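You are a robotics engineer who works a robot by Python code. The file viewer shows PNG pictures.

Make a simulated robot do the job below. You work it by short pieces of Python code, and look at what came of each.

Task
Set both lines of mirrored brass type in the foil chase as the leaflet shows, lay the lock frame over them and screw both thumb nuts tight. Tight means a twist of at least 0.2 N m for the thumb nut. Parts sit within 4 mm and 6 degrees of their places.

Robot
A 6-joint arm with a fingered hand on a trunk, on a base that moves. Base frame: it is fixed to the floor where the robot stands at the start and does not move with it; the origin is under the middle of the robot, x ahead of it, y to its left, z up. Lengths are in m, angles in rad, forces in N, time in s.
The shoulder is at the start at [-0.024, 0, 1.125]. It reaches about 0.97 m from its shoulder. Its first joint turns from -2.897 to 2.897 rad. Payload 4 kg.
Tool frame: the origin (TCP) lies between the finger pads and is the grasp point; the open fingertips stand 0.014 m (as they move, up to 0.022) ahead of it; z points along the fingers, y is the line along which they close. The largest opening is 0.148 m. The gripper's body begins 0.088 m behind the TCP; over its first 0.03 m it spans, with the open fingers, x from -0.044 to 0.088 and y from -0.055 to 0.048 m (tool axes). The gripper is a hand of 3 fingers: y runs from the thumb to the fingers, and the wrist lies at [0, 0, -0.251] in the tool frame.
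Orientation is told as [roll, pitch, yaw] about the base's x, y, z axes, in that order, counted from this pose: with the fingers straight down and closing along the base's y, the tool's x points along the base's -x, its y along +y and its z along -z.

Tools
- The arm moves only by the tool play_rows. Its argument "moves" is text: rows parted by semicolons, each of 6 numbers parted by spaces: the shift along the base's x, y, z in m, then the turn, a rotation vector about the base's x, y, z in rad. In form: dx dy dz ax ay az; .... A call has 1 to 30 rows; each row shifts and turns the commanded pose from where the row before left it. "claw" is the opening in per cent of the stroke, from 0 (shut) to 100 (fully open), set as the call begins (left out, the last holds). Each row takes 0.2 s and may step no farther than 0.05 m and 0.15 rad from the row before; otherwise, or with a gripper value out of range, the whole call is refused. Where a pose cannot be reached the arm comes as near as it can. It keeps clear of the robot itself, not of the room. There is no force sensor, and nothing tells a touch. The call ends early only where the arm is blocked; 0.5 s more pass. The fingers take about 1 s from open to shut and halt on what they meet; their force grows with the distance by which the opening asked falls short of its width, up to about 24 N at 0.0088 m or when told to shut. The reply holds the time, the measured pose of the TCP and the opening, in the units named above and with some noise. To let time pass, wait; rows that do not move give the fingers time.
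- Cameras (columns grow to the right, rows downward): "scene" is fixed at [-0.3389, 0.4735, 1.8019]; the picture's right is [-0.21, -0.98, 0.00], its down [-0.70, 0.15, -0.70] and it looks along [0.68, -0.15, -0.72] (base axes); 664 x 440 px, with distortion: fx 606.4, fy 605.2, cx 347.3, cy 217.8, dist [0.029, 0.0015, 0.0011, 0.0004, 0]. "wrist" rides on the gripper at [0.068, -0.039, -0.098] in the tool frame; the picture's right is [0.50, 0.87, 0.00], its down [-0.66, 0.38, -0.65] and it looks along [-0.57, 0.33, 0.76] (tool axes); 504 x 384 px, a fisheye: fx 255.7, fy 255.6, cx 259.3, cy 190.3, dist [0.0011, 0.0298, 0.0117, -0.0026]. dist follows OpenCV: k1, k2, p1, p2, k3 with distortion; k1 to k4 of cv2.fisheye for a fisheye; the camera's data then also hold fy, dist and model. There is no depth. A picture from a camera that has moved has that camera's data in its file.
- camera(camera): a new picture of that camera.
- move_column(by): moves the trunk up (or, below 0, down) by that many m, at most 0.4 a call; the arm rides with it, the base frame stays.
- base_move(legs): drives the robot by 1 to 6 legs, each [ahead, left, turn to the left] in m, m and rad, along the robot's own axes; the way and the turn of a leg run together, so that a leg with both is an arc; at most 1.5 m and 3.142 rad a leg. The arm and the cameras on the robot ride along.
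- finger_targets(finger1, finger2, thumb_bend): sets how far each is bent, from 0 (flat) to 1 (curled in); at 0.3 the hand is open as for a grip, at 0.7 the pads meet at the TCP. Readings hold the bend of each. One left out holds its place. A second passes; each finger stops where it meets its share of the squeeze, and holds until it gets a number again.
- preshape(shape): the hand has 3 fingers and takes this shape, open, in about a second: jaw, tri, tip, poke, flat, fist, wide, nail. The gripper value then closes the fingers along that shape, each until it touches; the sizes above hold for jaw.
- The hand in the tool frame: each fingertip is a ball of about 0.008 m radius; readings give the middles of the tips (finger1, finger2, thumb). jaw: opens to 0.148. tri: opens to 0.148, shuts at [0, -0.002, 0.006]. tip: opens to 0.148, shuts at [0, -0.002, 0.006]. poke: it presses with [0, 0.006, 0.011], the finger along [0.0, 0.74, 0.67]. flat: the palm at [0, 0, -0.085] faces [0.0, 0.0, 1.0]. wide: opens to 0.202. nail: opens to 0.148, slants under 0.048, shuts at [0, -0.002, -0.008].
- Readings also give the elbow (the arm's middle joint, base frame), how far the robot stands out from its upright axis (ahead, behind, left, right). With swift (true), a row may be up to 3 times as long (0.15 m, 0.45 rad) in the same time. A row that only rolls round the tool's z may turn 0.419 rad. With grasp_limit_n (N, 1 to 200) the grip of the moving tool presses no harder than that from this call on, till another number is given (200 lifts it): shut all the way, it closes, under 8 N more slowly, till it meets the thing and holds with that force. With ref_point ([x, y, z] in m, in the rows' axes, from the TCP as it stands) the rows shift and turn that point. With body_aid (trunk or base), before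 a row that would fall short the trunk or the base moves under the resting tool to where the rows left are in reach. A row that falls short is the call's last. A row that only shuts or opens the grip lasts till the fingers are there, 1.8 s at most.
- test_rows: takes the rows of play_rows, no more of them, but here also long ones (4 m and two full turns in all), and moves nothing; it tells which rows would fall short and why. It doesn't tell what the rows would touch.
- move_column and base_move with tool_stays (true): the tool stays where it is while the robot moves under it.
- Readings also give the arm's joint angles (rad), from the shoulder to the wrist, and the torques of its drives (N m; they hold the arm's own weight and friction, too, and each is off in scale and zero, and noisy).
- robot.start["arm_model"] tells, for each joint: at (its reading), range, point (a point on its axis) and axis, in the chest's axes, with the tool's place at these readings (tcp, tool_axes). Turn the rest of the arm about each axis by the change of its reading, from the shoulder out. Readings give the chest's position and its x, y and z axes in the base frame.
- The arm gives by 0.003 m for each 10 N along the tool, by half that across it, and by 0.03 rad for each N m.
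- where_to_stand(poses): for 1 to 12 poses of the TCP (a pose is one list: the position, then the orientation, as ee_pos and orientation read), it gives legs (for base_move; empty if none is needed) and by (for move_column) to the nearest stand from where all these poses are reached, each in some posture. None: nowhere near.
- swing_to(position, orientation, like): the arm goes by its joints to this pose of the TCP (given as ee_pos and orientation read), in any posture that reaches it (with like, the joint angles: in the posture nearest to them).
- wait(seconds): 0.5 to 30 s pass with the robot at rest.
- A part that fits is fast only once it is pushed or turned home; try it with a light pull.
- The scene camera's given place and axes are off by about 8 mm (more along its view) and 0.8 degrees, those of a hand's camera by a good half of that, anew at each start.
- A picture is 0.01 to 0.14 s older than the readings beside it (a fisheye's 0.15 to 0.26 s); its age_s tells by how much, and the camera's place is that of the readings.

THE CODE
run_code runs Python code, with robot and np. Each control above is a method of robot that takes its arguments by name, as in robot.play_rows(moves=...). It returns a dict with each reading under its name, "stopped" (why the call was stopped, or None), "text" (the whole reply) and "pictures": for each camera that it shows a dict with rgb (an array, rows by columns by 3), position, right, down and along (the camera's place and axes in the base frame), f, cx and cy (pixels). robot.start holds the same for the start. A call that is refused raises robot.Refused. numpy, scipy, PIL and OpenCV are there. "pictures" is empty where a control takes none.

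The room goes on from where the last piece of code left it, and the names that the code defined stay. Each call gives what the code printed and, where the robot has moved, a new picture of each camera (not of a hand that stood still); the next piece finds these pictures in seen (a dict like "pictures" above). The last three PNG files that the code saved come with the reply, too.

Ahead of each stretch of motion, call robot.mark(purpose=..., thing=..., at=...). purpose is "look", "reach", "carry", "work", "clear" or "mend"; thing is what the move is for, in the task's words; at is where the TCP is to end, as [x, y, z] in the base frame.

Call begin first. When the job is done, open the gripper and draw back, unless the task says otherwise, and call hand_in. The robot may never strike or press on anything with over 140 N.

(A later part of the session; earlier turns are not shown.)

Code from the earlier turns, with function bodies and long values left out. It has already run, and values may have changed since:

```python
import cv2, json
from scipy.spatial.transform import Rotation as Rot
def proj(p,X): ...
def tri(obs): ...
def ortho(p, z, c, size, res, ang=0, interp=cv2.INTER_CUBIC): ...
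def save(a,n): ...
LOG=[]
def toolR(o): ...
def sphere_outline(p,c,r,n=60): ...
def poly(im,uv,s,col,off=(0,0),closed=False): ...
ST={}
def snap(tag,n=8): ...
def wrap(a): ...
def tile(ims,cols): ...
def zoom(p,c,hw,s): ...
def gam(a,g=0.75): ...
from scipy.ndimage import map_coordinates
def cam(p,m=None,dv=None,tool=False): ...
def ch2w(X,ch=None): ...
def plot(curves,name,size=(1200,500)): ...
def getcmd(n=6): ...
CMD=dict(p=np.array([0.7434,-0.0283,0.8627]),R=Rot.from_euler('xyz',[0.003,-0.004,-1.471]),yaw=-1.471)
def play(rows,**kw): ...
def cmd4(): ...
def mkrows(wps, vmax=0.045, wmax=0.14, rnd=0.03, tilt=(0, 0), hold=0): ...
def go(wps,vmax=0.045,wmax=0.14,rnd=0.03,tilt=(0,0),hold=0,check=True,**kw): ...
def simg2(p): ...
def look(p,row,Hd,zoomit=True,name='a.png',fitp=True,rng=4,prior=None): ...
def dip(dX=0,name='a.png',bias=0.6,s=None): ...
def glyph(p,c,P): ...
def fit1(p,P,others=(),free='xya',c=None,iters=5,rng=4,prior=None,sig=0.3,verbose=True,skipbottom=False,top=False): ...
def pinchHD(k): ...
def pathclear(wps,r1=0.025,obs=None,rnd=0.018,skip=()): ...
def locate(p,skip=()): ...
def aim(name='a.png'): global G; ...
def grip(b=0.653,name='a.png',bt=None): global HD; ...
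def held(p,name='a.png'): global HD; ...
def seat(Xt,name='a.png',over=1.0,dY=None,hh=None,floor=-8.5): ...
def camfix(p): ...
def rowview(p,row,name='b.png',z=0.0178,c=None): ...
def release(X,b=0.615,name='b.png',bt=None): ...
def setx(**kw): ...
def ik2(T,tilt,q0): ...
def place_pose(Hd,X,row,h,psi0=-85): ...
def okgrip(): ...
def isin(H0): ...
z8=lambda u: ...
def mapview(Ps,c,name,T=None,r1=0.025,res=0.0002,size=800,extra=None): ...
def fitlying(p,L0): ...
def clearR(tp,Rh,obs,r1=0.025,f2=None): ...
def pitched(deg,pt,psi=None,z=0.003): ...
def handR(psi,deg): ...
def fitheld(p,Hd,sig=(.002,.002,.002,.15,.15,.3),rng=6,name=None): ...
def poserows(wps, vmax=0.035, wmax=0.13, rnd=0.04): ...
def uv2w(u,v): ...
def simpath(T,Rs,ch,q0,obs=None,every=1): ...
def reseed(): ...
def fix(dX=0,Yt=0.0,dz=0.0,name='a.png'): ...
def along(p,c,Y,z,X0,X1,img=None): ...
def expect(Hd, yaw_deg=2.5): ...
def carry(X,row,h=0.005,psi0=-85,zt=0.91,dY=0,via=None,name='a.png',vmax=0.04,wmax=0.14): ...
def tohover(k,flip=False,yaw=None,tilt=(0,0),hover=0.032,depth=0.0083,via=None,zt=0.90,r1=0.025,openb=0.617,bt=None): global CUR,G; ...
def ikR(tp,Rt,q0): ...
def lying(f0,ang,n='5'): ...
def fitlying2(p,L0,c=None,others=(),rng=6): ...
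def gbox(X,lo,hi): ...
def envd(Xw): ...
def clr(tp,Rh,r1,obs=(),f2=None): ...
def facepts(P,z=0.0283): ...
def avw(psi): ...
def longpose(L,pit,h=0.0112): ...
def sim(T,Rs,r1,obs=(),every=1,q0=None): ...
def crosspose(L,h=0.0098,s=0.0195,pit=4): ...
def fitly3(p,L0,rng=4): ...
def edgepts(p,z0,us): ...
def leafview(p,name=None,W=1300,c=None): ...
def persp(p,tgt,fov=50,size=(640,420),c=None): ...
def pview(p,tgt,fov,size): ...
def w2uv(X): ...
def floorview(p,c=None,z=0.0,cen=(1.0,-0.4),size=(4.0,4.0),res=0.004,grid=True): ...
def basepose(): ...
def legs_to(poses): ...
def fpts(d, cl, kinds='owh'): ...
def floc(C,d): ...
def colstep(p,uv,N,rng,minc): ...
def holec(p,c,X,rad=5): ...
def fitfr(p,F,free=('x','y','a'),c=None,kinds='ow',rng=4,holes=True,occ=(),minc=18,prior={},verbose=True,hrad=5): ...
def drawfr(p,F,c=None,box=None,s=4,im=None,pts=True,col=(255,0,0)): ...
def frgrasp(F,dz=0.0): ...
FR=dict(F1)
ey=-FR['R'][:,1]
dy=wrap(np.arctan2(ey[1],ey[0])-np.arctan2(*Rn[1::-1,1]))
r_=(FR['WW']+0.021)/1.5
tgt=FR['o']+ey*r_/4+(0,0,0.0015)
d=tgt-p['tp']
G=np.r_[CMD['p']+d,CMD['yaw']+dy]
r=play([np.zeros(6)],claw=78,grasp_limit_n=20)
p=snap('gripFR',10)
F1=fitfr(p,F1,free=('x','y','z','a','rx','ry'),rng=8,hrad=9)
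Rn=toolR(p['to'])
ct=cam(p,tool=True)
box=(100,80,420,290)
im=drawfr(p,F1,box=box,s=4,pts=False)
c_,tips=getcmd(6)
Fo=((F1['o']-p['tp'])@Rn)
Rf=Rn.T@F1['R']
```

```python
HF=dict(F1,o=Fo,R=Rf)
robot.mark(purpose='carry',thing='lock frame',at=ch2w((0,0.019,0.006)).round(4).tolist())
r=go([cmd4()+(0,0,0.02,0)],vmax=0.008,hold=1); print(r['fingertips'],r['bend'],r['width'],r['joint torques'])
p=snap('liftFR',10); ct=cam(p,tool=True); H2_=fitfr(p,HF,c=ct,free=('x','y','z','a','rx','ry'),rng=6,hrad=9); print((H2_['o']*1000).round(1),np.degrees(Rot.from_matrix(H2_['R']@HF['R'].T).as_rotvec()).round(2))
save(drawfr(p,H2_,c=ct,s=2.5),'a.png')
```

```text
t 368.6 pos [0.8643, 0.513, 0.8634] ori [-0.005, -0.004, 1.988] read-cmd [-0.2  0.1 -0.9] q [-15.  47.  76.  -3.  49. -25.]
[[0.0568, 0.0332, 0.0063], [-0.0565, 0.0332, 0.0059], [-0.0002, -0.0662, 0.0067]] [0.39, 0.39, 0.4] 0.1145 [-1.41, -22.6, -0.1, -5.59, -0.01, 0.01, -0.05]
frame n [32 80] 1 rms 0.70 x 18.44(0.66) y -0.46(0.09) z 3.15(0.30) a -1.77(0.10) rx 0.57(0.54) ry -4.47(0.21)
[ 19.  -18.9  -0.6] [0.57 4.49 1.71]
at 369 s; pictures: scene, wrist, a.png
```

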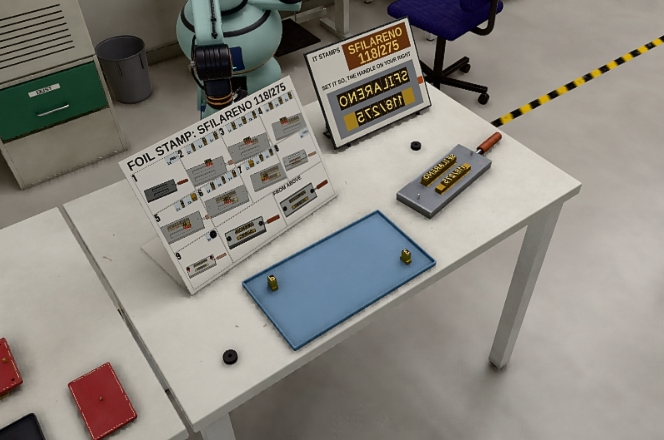

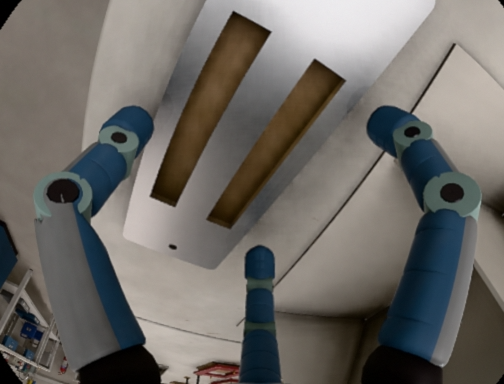

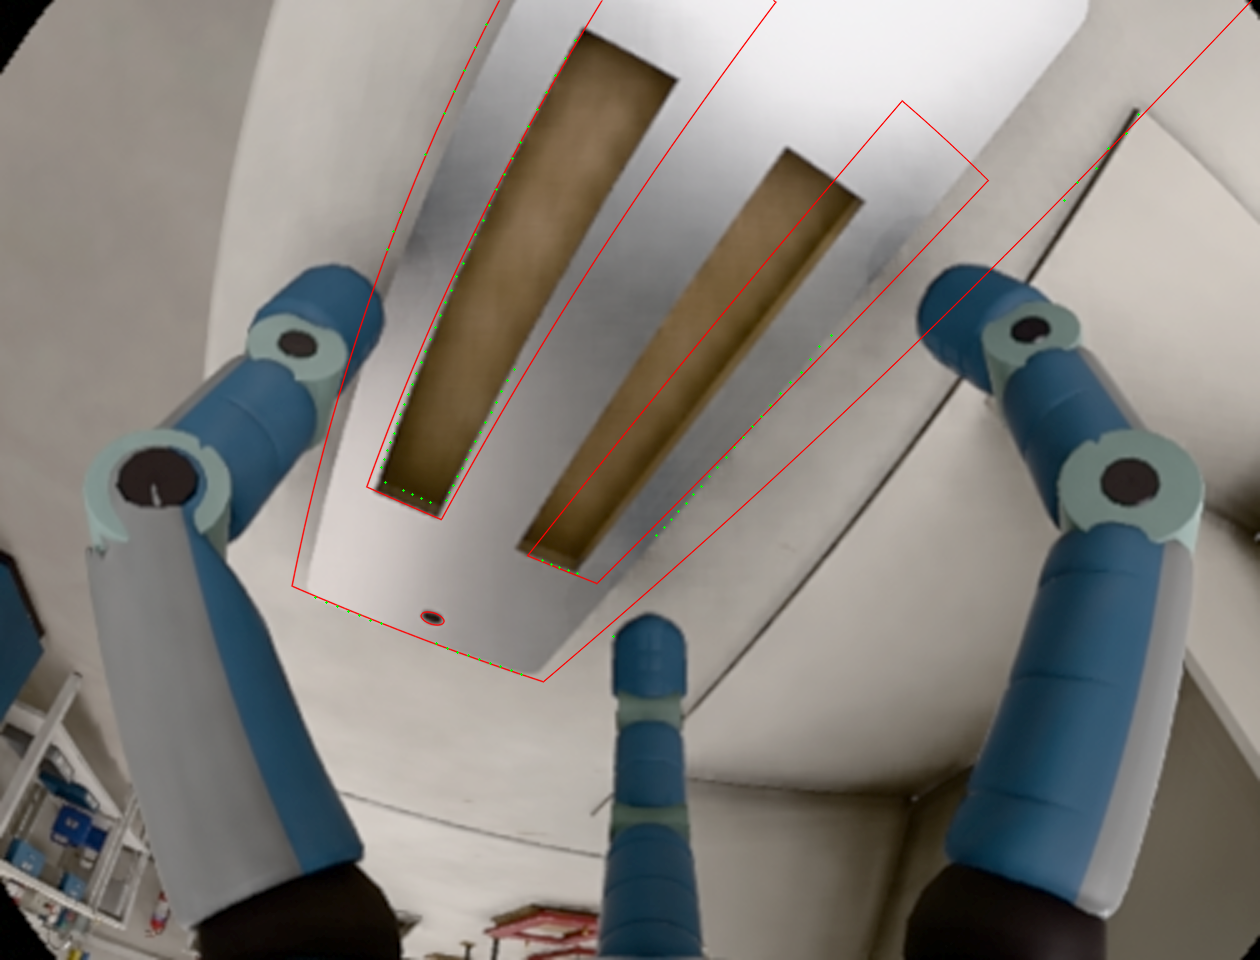

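```python
for q_ in LOG[-4:]:
    Fq=fitfr(q_,FR,free=('x','y','z','a'),rng=7,hrad=9); print(q_['tag'],w2uv(Fq['o']).round(4),q_['tp'].round(4),((Fq['o']-q_['tp'])@toolR(q_['to'])*1000).round(1))
FR=Fq
q_=LOG[-3]; c=cam(q_)
save(gam(ortho(c,0.8427,FR['o'],(0.26,0.13),0.0002,ang=np.arctan2(FR['R'][1,1],FR['R'][0,1]))),'a.png')
q_=[q for q in LOG if q['tag']=='behind'][-1]
save(persp(q_,FR['o']+FR['R'][:,1]*0.043,fov=32,size=(1300,500)),'b.png')
```

```text
frame n [114 184] 1 rms 0.12 x -0.00(0.11) y -0.00(0.04) z 0.00(0.13) a -0.00(0.04)
hoverFR [1.0186 0.0978 0.8415] [0.8669 0.5108 0.8877] [ -0.9 -16.7  46.3]
frame n [109 184] 1 rms 0.18 x 0.82(0.08) y -0.22(0.03) z 1.20(0.08) a 0.02(0.04)
atFR [1.0183 0.097  0.8427] [0.8663 0.5118 0.8442] [  0.8 -16.9   1.6]
frame n [ 68 184] 1 rms 0.19 x -0.26(0.08) y 1.43(0.03) z 1.75(0.09) a -0.25(0.04)
gripFR [1.02   0.098  0.8433] [0.8653 0.5123 0.8458] [  0.6 -19.3   2.7]
frame n [ 83 184] 1 rms 0.16 x -0.61(0.09) y 1.50(0.04) z 1.75(0.10) a -0.30(0.04)
liftFR [1.0201 0.0983 0.8433] [0.8643 0.513  0.8634] [  1.4 -19.9  20.2]
at 369 s; pictures: a.png, b.png
```

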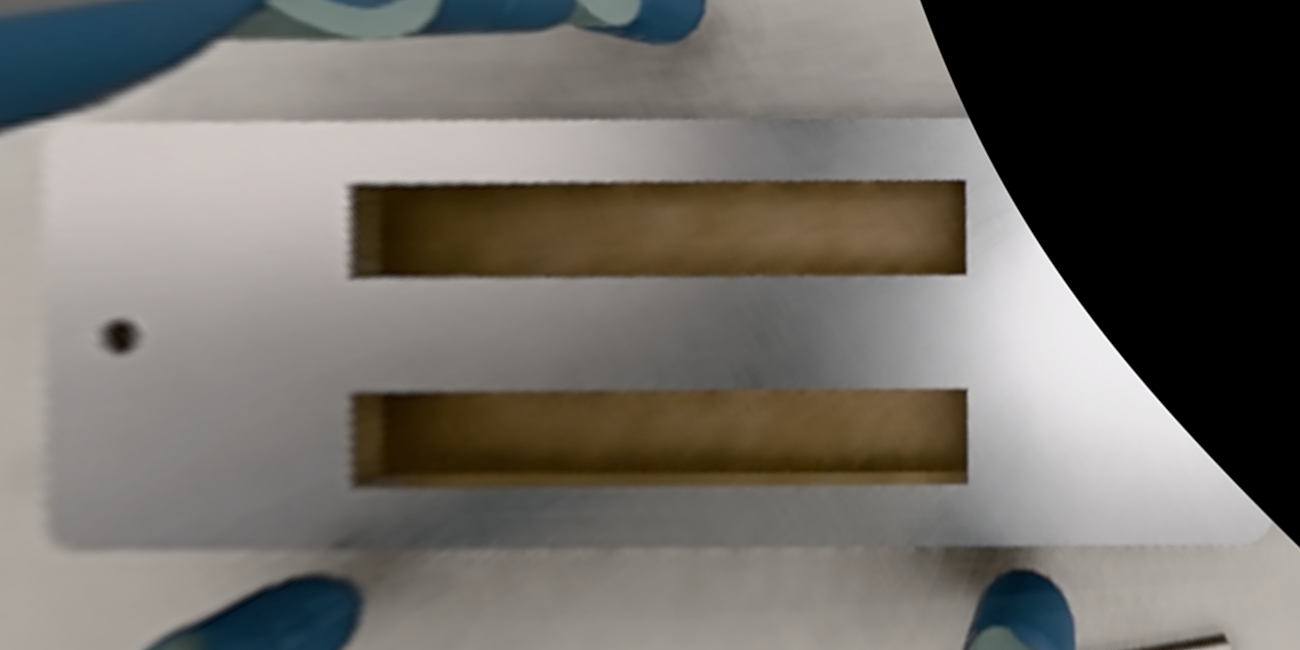

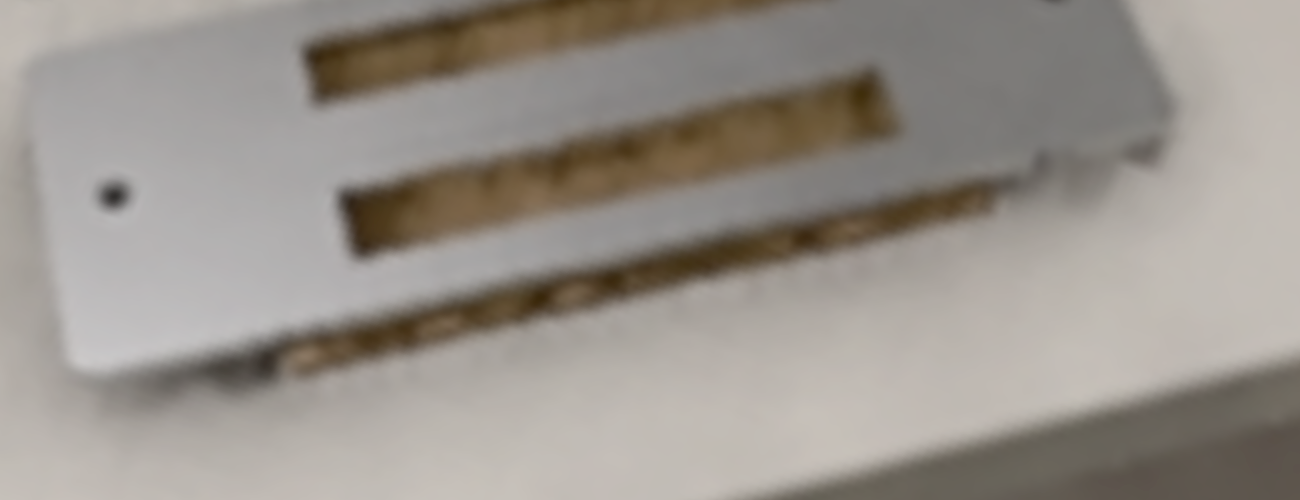

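```python
pg=[q for q in LOG if q['tag']=='gripFR'][-1]; pl=LOG[-1]
save(tile([gam(zoom(pg,(130,125),30,7)),gam(zoom(pg,(268,245),30,7)),gam(zoom(pg,(362,148),30,7)),gam(zoom(pl,(130,125),30,7)),gam(zoom(pl,(260,262),30,7)),gam(zoom(pl,(388,128),30,7))],3),'a.png')
print(ST['joint torques'])
```

```text
[-1.41, -22.6, -0.1, -5.59, -0.01, 0.01, -0.05]
at 369 s; pictures: a.png
```

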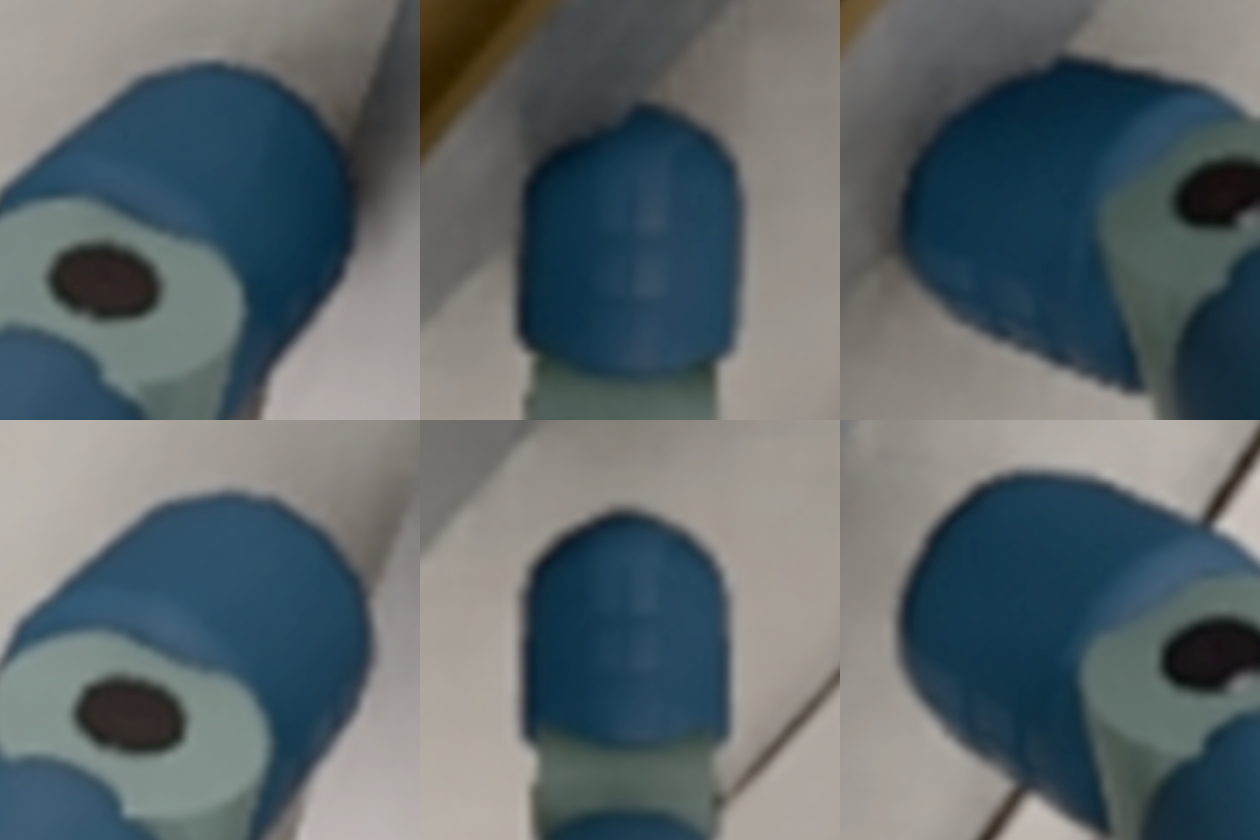

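```python
Rn=toolR(ST['orientation']); ey=-FR['R'][:,1]; dy=wrap(np.arctan2(ey[1],ey[0])-np.arctan2(*Rn[1::-1,1]))
d=FR['o']+ey*0.019+(0,0,0.0008)-pl['tp']; print((d*1000).round(1),np.degrees(dy))
G=np.r_[CMD['p']+d,CMD['yaw']+dy]
robot.mark(purpose='mend',thing='lock frame',at=G[:3].round(4).tolist())
rows=[np.zeros(6)]*2+mkrows([G],0.01,0.14,0.03,(0,0),0)
r=play(rows,claw=100,grasp_limit_n=200); print(r['fingertips'],r['ee_pos'],CMD['p'])
r=play([np.zeros(6)],claw=0); print(r['clock'],r['fingertips'],r['bend'],r['width'],r['joint torques'])
p=snap('gripFR2',10); F1=fitfr(p,FR,free=('x','y','z','a','rx','ry'),rng=8,hrad=9)
Rn=toolR(p['to']); Fo=((F1['o']-p['tp'])@Rn); Rf=Rn.T@F1['R']; print('plate in tool',(Fo*1000).round(1)); HF=dict(F1,o=Fo,R=Rf)
for t in p['tips']: print(((t-Fo)@Rf*1000).round(1))
save(drawfr(p,F1,s=2.5),'a.png')
```

```text
[  1.4  -0.7 -19.3] -0.1880158294383082
[[0.0706, 0.0402, 0.0062], [-0.0703, 0.0416, 0.006], [0.0002, -0.0821, 0.0055]] [0.8658, 0.5116, 0.8454] [0.86593164 0.51219335 0.84499212]
373.0 [[0.0492, 0.03, 0.0061], [-0.0497, 0.0286, 0.0057], [0.0004, -0.0697, 0.0056]] [0.43, 0.43, 0.38] 0.1063 [-1.26, -22.22, -0.05, -5.06, -0.13, 0.26, -0.01]
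frame n [ 68 184] 1 rms 0.17 x 1.34(0.08) y 1.08(0.04) z -0.68(0.11) a 0.13(0.04) rx -0.20(0.22) ry -0.08(0.08)
plate in tool [  0.6 -20.5   3.1]
[ 48.6 -50.4  -3.6]
[-50.3 -49.2  -2.8]
[-0.3 49.2 -2. ]
at 373 s; pictures: scene, wrist, a.png
```

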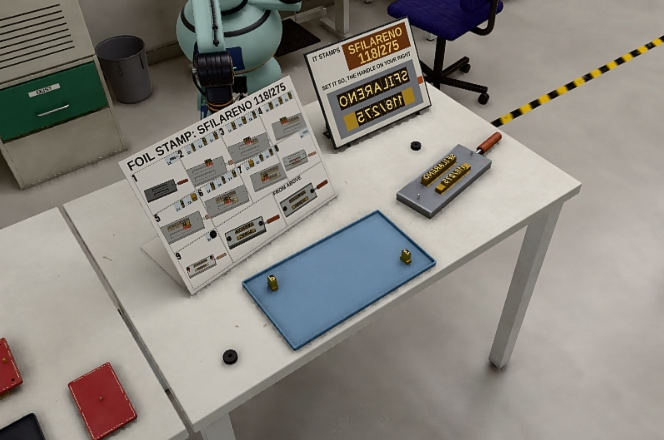

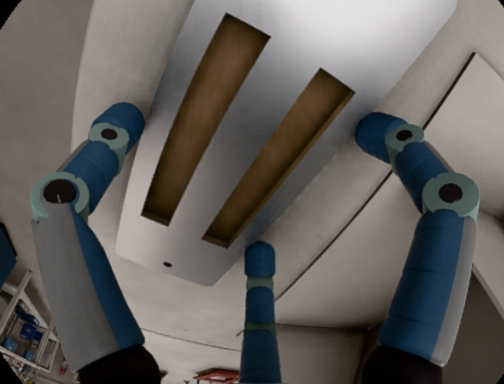

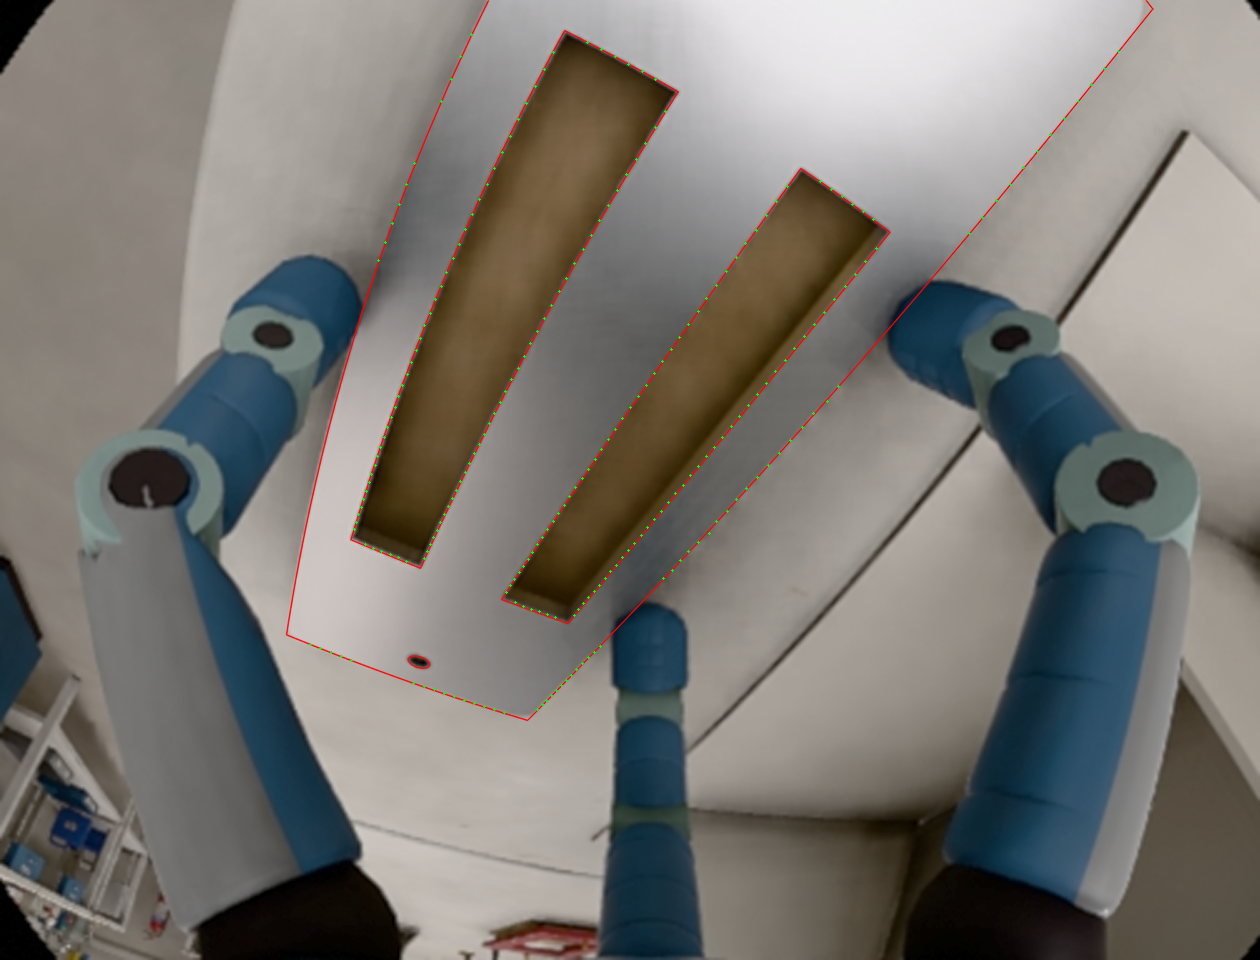

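```python
robot.mark(purpose='carry',thing='lock frame',at=ch2w((0,0.019,0.006)).round(4).tolist())
r=play([np.r_[0,0,z,0,0,0] for z in(0.001,0.002,0.0025,0.0025,0)]); print(r['clock'],r['ee_pos'],r['fingertips'],r['bend'],r['width'],r['joint torques'])
p=snap('liftFR2',10); ct=cam(p,tool=True); H2_=fitfr(p,HF,c=ct,free=('x','y','z','a','rx','ry'),rng=8,hrad=9); print((H2_['o']*1000).round(1),np.degrees(Rot.from_matrix(H2_['R']@HF['R'].T).as_rotvec()).round(2))
save(drawfr(p,H2_,c=ct,s=2.5),'a.png')
```

```text
374.6 [0.8665, 0.5112, 0.8536] [[0.0395, 0.0228, 0.0063], [-0.0338, 0.0197, 0.006], [0.0004, -0.0697, 0.0056]] [0.5, 0.53, 0.4] 0.0873 [-1.68, -22.13, -0.24, -5.63, -0.01, 0.08, -0.03]
frame n [ 69 184] 1 rms 0.15 x -0.52(0.09) y 3.51(0.04) z -7.33(0.12) a 0.27(0.04) rx 0.01(0.23) ry -0.01(0.08)
[  0.1 -24.   10.5] [ 0.01  0.01 -0.27]
at 376 s; pictures: scene, wrist, a.png
```

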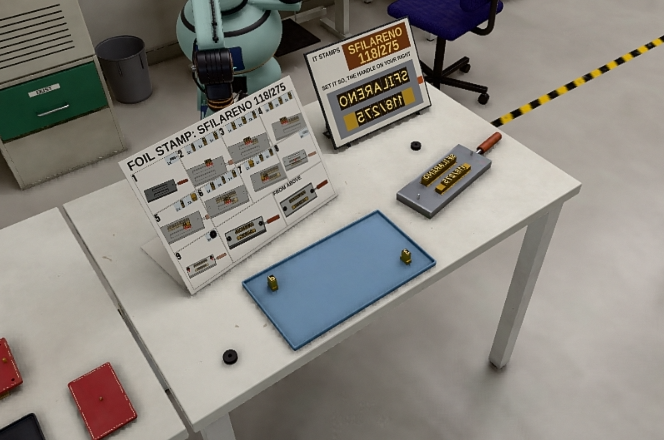

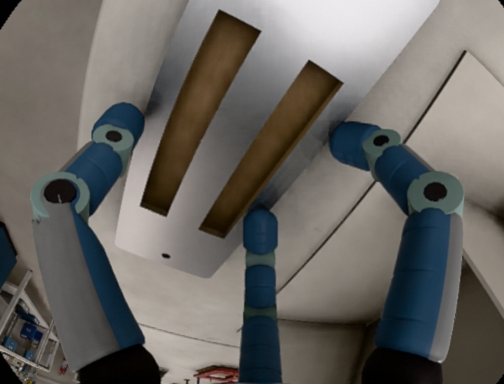

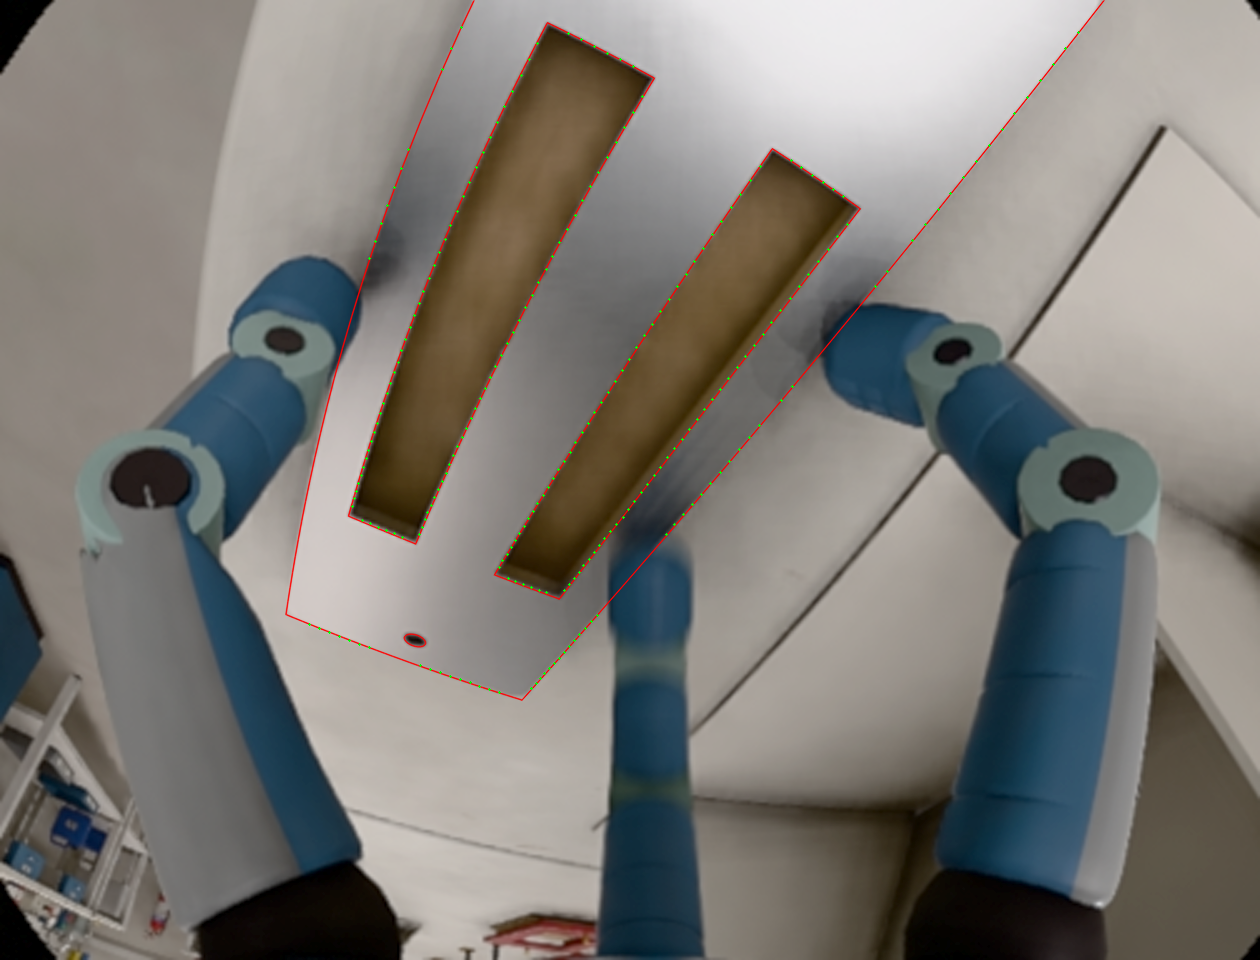

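```python
rr=robot.camera(camera='wrist'); print(rr['text'][:900])
p=snap('nowFR',8); H2_=fitfr(p,H2_,c=ct,free=('x','y','z','a','rx','ry'),rng=8,hrad=9); print((H2_['o']*1000).round(1))
print(robot.test_rows(moves='0 0 0 0 0 0')['text'])
save(drawfr(p,H2_,c=ct,s=2.5),'a.png')
```

```text
taken
frame n [ 59 161] 1 rms 0.18 x -0.15(0.09) y 0.09(0.04) z -0.18(0.13) a -0.01(0.04) rx 0.05(0.25) ry 0.00(0.08)
[  0.  -24.1  10.7]
every row is in reach
fingertips at the last pose, as now bent (base frame): [[0.865, 0.502, 0.846], [0.863, 0.515, 0.847], [0.901, 0.527, 0.847]]
at 379 s; pictures: scene, wrist, a.png
```

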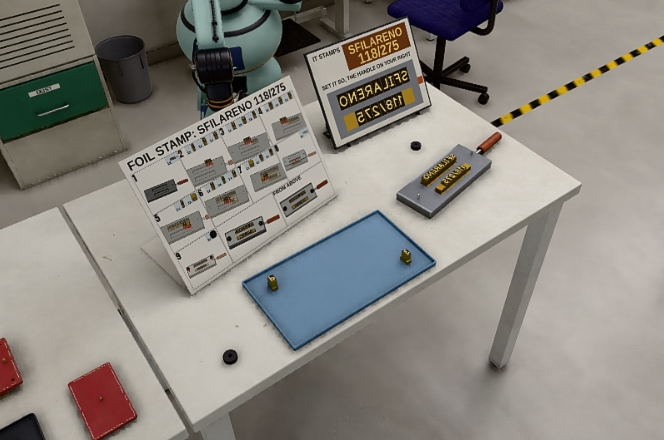

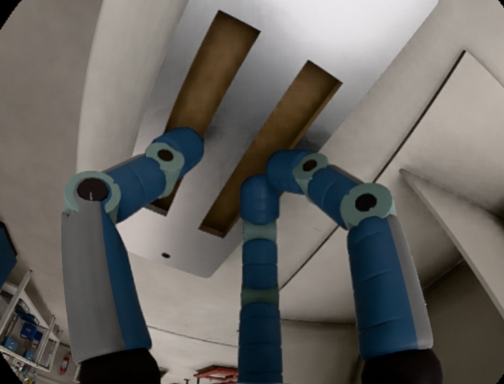

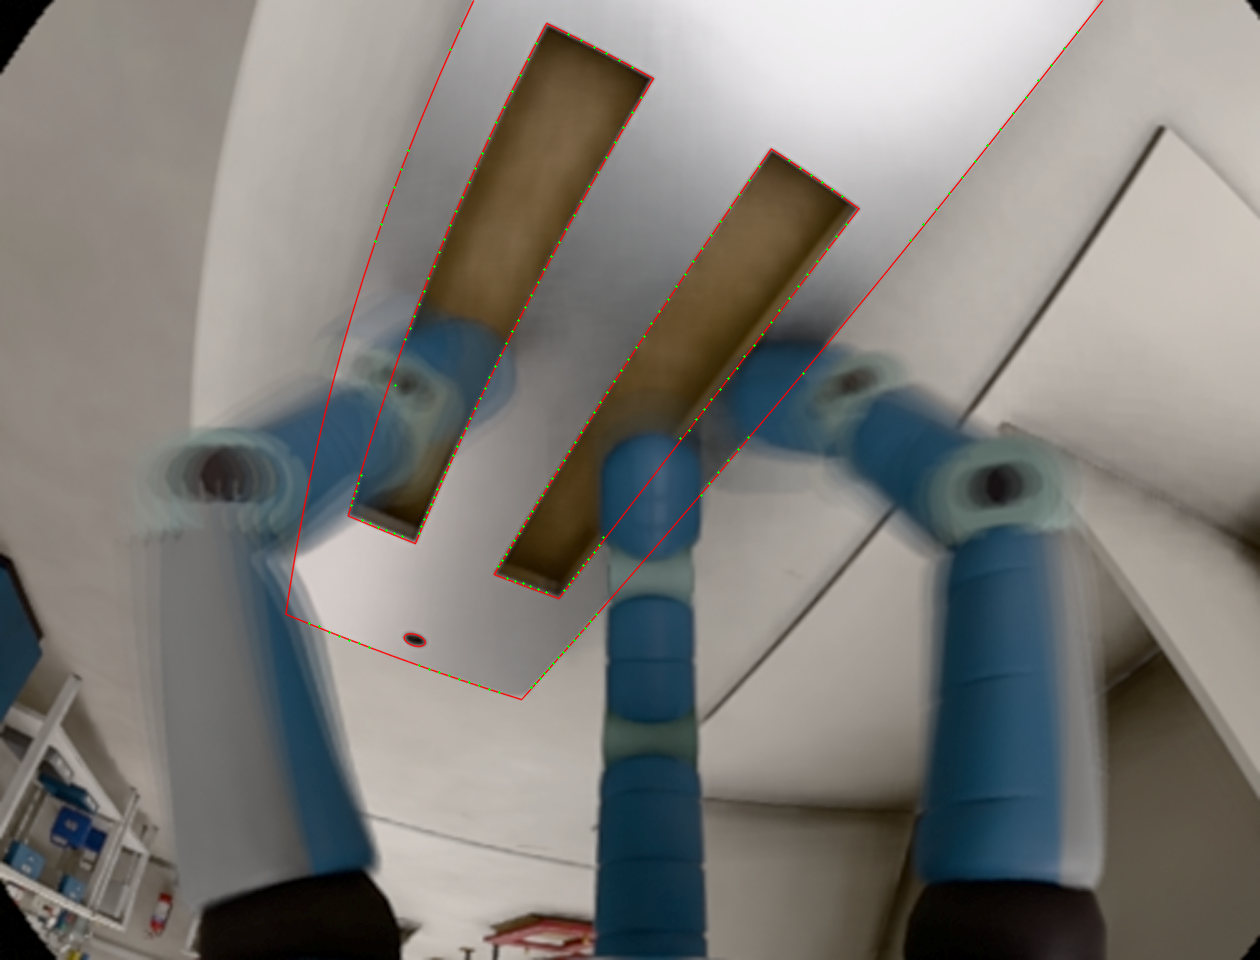

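```python
ims=[]
for tag in('atFR','liftFR','liftFR2'):
    q_=[q for q in LOG if q['tag']==tag][-1]; Fq=fitfr(q_,dict(FR,o=FR['o']+FR['R'][:,1]*(0.004 if tag=='liftFR2' else 0)),free=('x','y','z','a'),rng=8,hrad=9); print(w2uv(Fq['o']))
    im=ortho(cam(q_),Fq['o'][2]-0.005,FR['o'],(0.14,0.11),0.0003,ang=np.arctan2(FR['R'][1,1],FR['R'][0,1])).astype(float); g_=im[...,0]; g_=g_-cv2.GaussianBlur(g_,(0,0),9)
    ims+= [np.dstack([np.clip(128+g_*18,0,255)]*3).astype(np.uint8)]; ims+=[gam(im.astype(np.uint8))]
save(tile(ims[0::2]+ims[1::2],3),'a.png'); FRn=Fq
```

```text
frame n [109 184] 1 rms 0.18 x 1.44(0.08) y -1.72(0.03) z -0.54(0.08) a 0.32(0.04)
[1.01832177 0.09694993 0.84271393]
frame n [ 83 184] 1 rms 0.16 x 0.00(0.09) y -0.00(0.04) z 0.00(0.10) a 0.00(0.04)
[1.02006984 0.09834803 0.8432594 ]
frame n [ 69 184] 1 rms 0.17 x 1.37(0.09) y 1.28(0.03) z -0.04(0.09) a 0.37(0.04)
[1.02532107 0.0968578  0.84321534]
at 379 s; pictures: a.png
```

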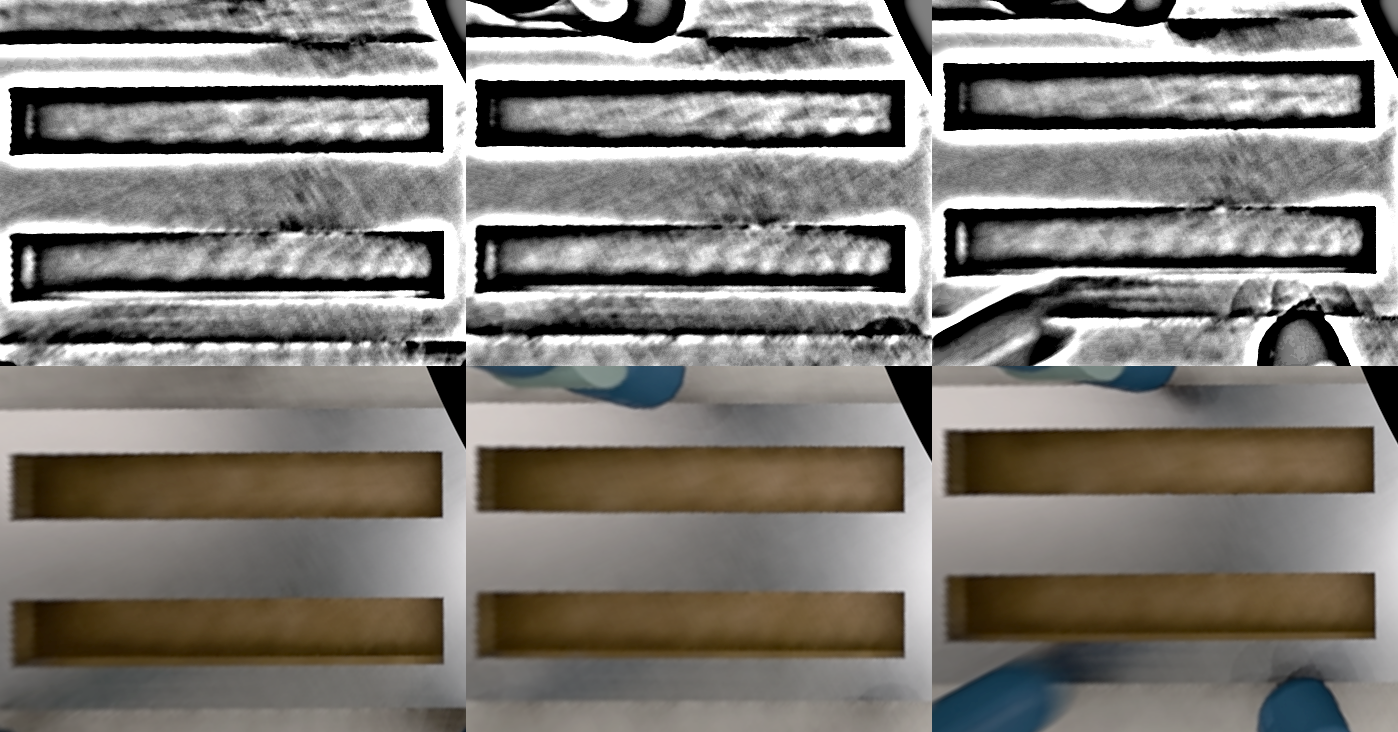

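```python
tg_={t:[q for q in LOG if q['tag']==t][-1] for t in('behind','hoverFR','atFR','liftFR','liftFR2')}
g0={'behind':(394.5,147),'hoverFR':(429.5,40),'atFR':(477,53.5),'liftFR':(454.5,43.5),'liftFR2':(465,51)}
save(tile([gam(zoom(tg_[t],u,12,12)) for t,u in g0.items()],5),'a.png')
X,res=tri([(cam(tg_[t]),np.array([u],float)) for t,u in g0.items()]); print(w2uv(X),res)
q_=tg_['behind']; c=cam(q_); F0=fitfr(q_,FR,free=('x','y','a'),rng=5,verbose=False)
Y=np.linspace(0.03,0.065,141); prof=[]
for y in Y:
    P_=np.c_[np.linspace(-.06,.06,60),np.full(60,y),np.zeros(60)]@F0['R'].T+F0['o']; uv=proj(c,P_); prof.append([map_coordinates(q_['rgb'][...,k].astype(float),[uv[:,1],uv[:,0]],order=3).mean() for k in(0,2)])
prof=np.array(prof); plot([(Y*1000,prof[:,0]),(Y*1000,prof[:,1])],'b.png',(900,300)); cl=(c['position']-F0['o'])@F0['R']; print(cl,(cl[1]-0.045)/cl[2])
```

```text
[ 0.94403434 -0.01996502  0.83161853] [array([[-0.5, -0.3]]), array([[1. , 0.1]]), array([[0.5, 1.6]]), array([[ 0.8, -1.2]]), array([[-0.2,  0.1]])]
[0.06767174 0.29243379 0.4057166 ] 0.6098685237331416
at 379 s; pictures: a.png, b.png
```

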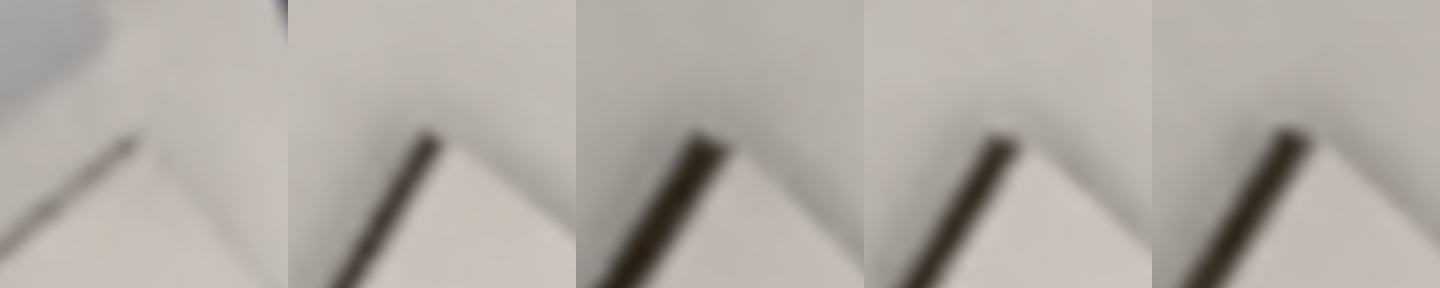

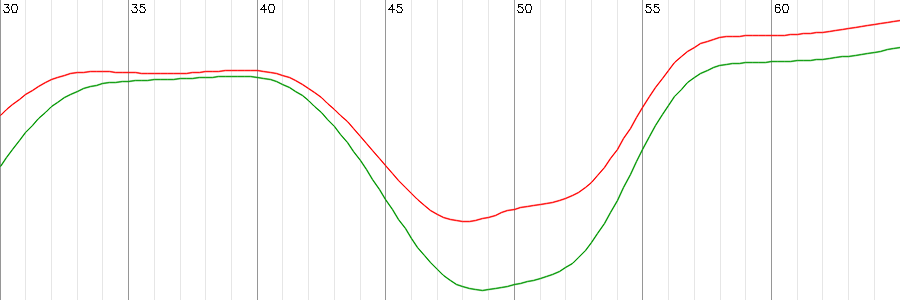

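```python
FR=fitfr(p,FRn,free=('x','y','z','a'),rng=5,hrad=9)
Rn=toolR(p['to']); ey=-FR['R'][:,1]; dy=wrap(np.arctan2(ey[1],ey[0])-np.arctan2(*Rn[1::-1,1]))
d=FR['o']+ey*0.0195+(0,0,-0.002)-p['tp']; print((d*1000).round(1),np.degrees(dy))
G=np.r_[CMD['p']+d,CMD['yaw']+dy]
robot.mark(purpose='mend',thing='lock frame',at=G[:3].round(4).tolist())
r=play([np.r_[0,0,0.002,0,0,0]]+[np.r_[d[:2]/4,0,0,0,dy/4]]*4,claw=100); print(r['fingertips'])
r=go([G],vmax=0.008,hold=1)
p=snap('atFR3',10); F1=fitfr(p,FR,free=('x','y','z','a'),rng=6,hrad=9)
Rn=toolR(p['to']); print('plate in tool',((F1['o']-p['tp'])@Rn*1000).round(1),r['joint torques'])
save(drawfr(p,F1,s=2.5),'a.png')
```

```text
frame n [ 59 161] 1 rms 0.19 x -0.15(0.09) y 0.09(0.04) z -0.20(0.10) a -0.00(0.04)
[  4.2   1.8 -12.6] 0.17915067000581422
[[0.0703, 0.0408, 0.0059], [-0.0714, 0.0407, 0.0057], [0.0, -0.0819, 0.0054]]
t 381.8 pos [0.8705, 0.5139, 0.8398] ori [-0.005, -0.004, 1.988] read-cmd [ 0.4 -0.1 -0.6] q [-15.  49.  78.  -3.  46. -25.]
frame n [106 184] 1 rms 0.19 x -0.24(0.08) y 0.24(0.03) z -0.89(0.08) a -0.01(0.04)
plate in tool [  0.6 -19.6  -2.2] [-1.61, -22.58, -0.1, -5.59, -0.05, -0.04, -0.01]
at 382 s; pictures: scene, wrist, a.png
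```

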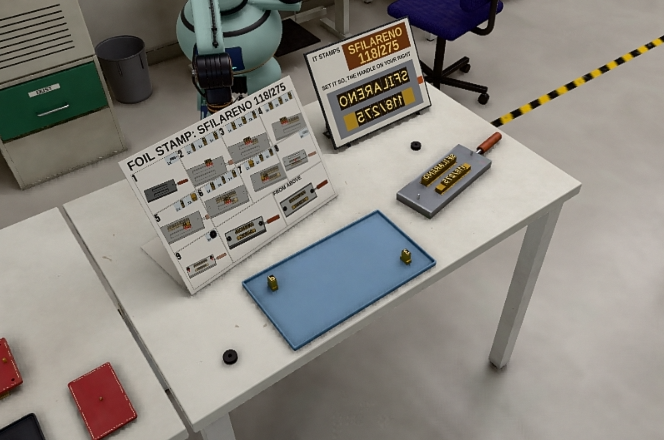

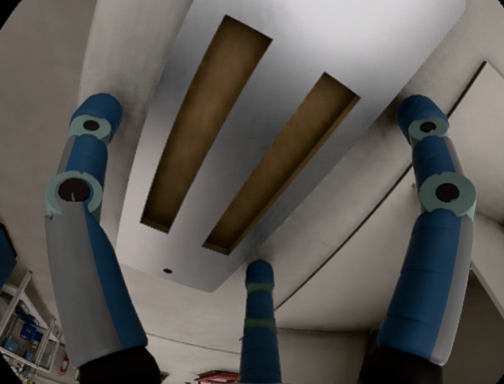

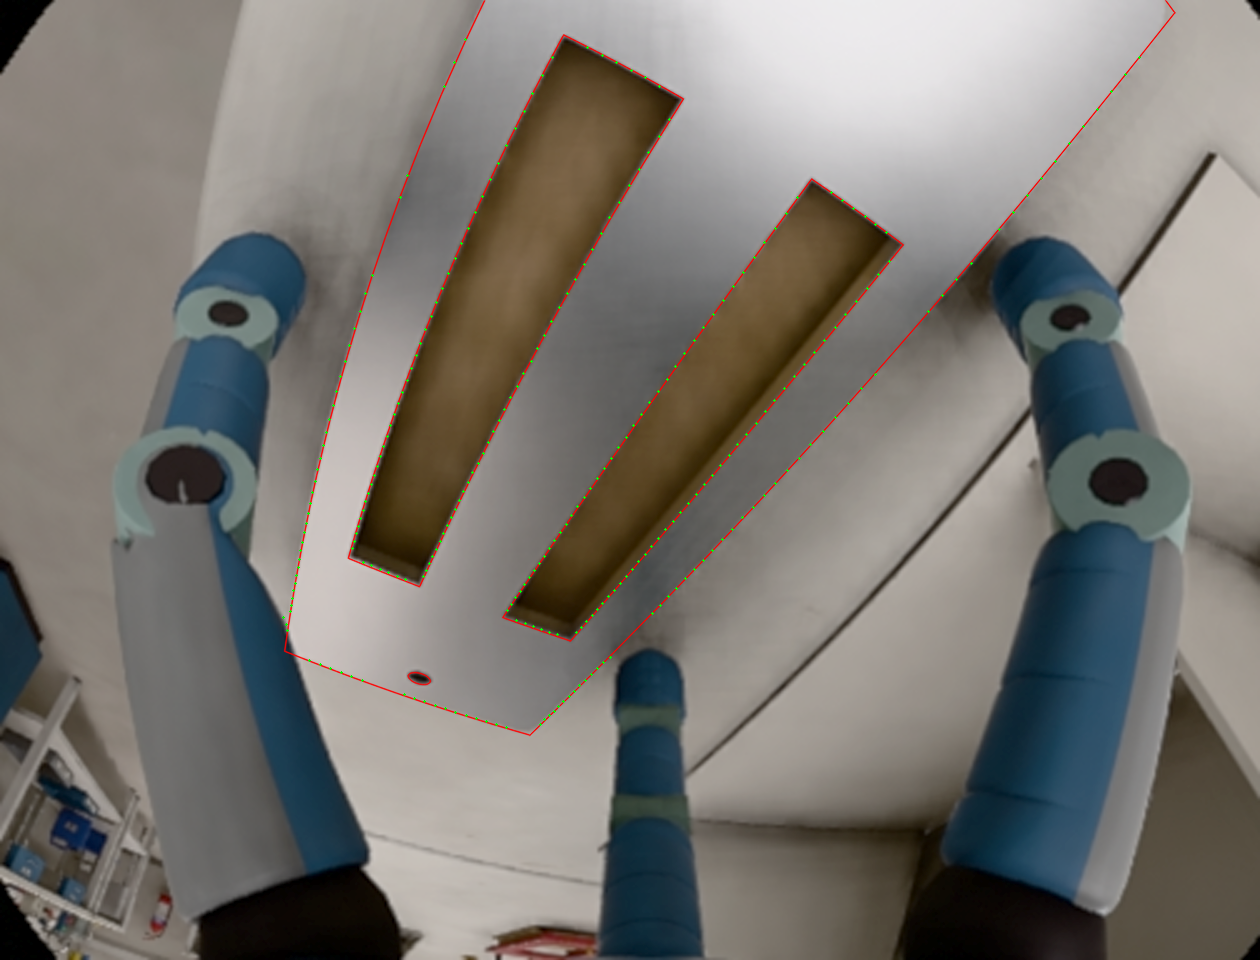

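```python
r=play([np.r_[0,0,0.0006,0,0,0],np.zeros(6)],claw=0); print(r['clock'],r['fingertips'],r['bend'],r['width'],r['joint torques'])
r=play([np.zeros(6)]*3); print(r['clock'],r['fingertips'],r['bend'],r['width'],r['joint torques'])
p=snap('gripFR3',10); F1=fitfr(p,F1,free=('x','y','z','a','rx','ry'),rng=8,hrad=9)
Rn=toolR(p['to']); Fo=((F1['o']-p['tp'])@Rn); Rf=Rn.T@F1['R']; print('plate in tool',(Fo*1000).round(1)); HF=dict(F1,o=Fo,R=Rf)
for t in p['tips']: print(((t-Fo)@Rf*1000).round(1))
save(drawfr(p,F1,s=2.5),'a.png')
```

```text
384.7 [[0.0525, 0.0299, 0.0063], [-0.0483, 0.0283, 0.0058], [-0.0007, -0.0716, 0.0059]] [0.42, 0.44, 0.38] 0.1083 [-1.52, -22.48, -0.24, -5.13, -0.02, 0.21, 0.02]
385.8 [[0.0271, 0.026, 0.0048], [-0.025, 0.0263, 0.0033], [-0.0007, -0.0693, 0.0048]] [0.55, 0.56, 0.41] 0.0809 [-1.27, -23.12, -0.11, -5.06, -0.09, 0.12, -0.03]
frame n [ 62 184] 1 rms 0.16 x -0.43(0.08) y 1.61(0.03) z 0.91(0.10) a -0.26(0.04) rx -0.16(0.21) ry -0.07(0.07)
plate in tool [  1.3 -21.8  -2.5]
[ 25.9 -47.7  -7.7]
[-26.2 -48.1  -6. ]
[-2.1 47.6 -7. ]
at 386 s; pictures: scene, wrist, a.png
```

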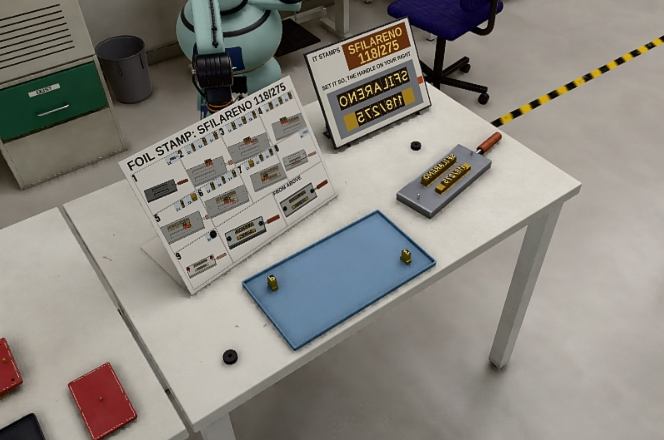

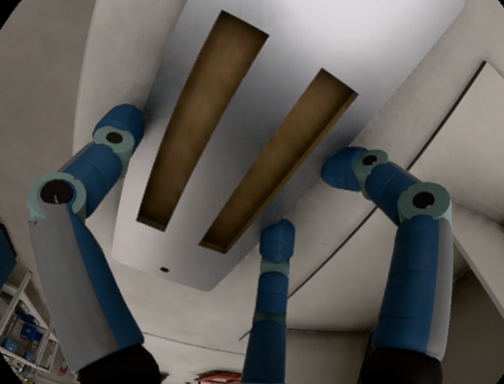

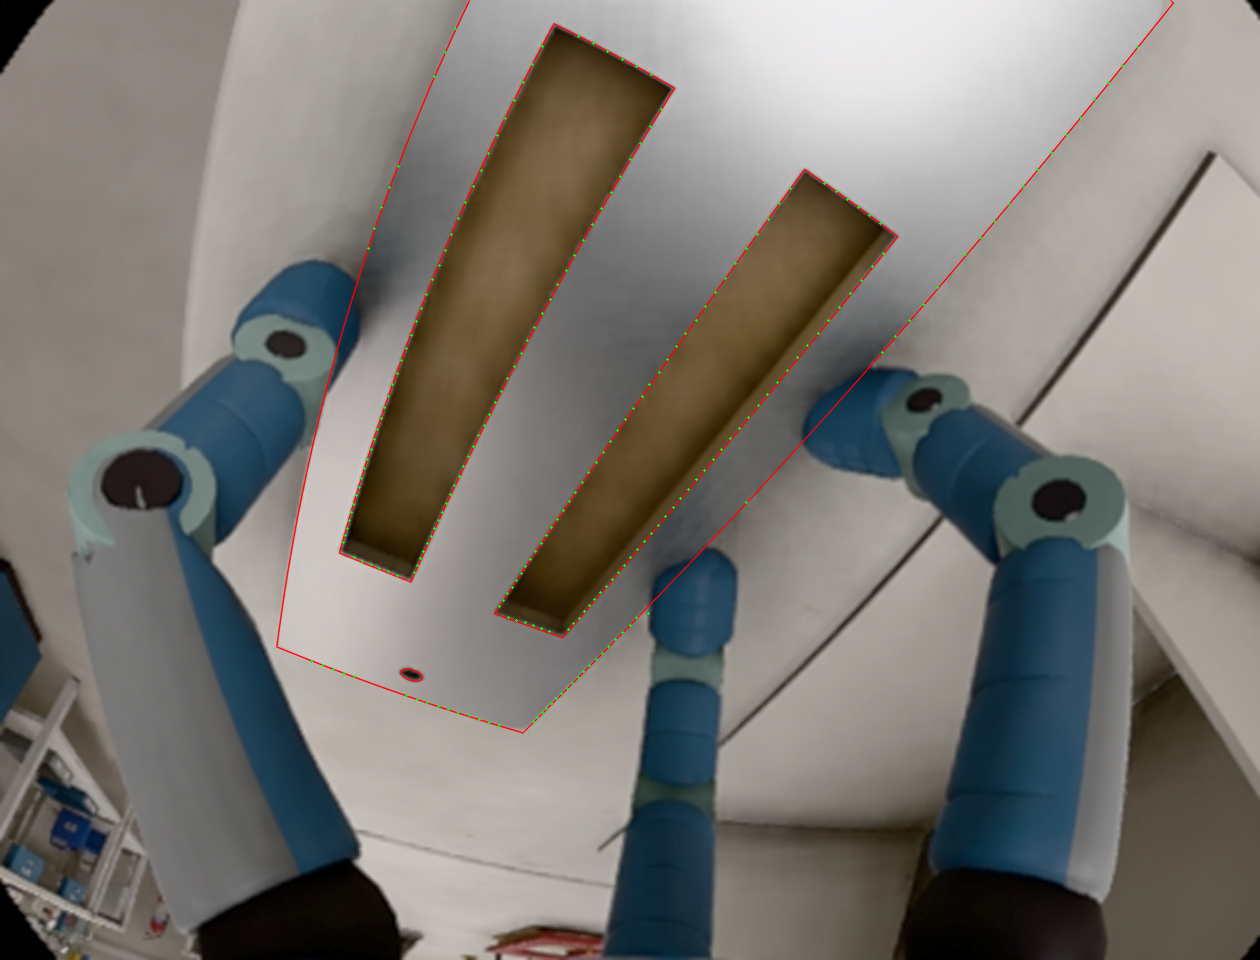

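```python
robot.mark(purpose='carry',thing='lock frame',at=ch2w((0,0.021,0.006)).round(4).tolist())
r=play([np.r_[0,0,z,0,0,0] for z in(0.001,0.002,0.003,0.003,0)]); print(r['clock'],r['ee_pos'],r['fingertips'],r['bend'],r['width'],r['joint torques'])
p=snap('liftFR3',10); ct=cam(p,tool=True); H2_=fitfr(p,HF,c=ct,free=('x','y','z','a','rx','ry'),rng=8,hrad=9); print((H2_['o']*1000).round(1),np.degrees(Rot.from_matrix(H2_['R']@HF['R'].T).as_rotvec()).round(2))
save(drawfr(p,H2_,c=ct,s=2.5),'a.png')
```

```text
387.1 [0.8703, 0.5141, 0.8505] [[0.0298, 0.0246, 0.0033], [-0.0252, 0.0238, 0.0037], [0.0005, -0.0709, 0.0042]] [0.55, 0.57, 0.41] 0.0808 [-1.69, -23.5, -0.14, -6.25, -0.03, 0.14, -0.02]
frame n [ 66 184] 1 rms 0.21 x 0.14(0.08) y 2.45(0.03) z -0.01(0.11) a 0.25(0.04) rx 0.79(0.21) ry -0.19(0.07)
[  1.4 -24.2  -2.4] [ 0.79  0.19 -0.25]
at 387 s; pictures: scene, wrist, a.png
```

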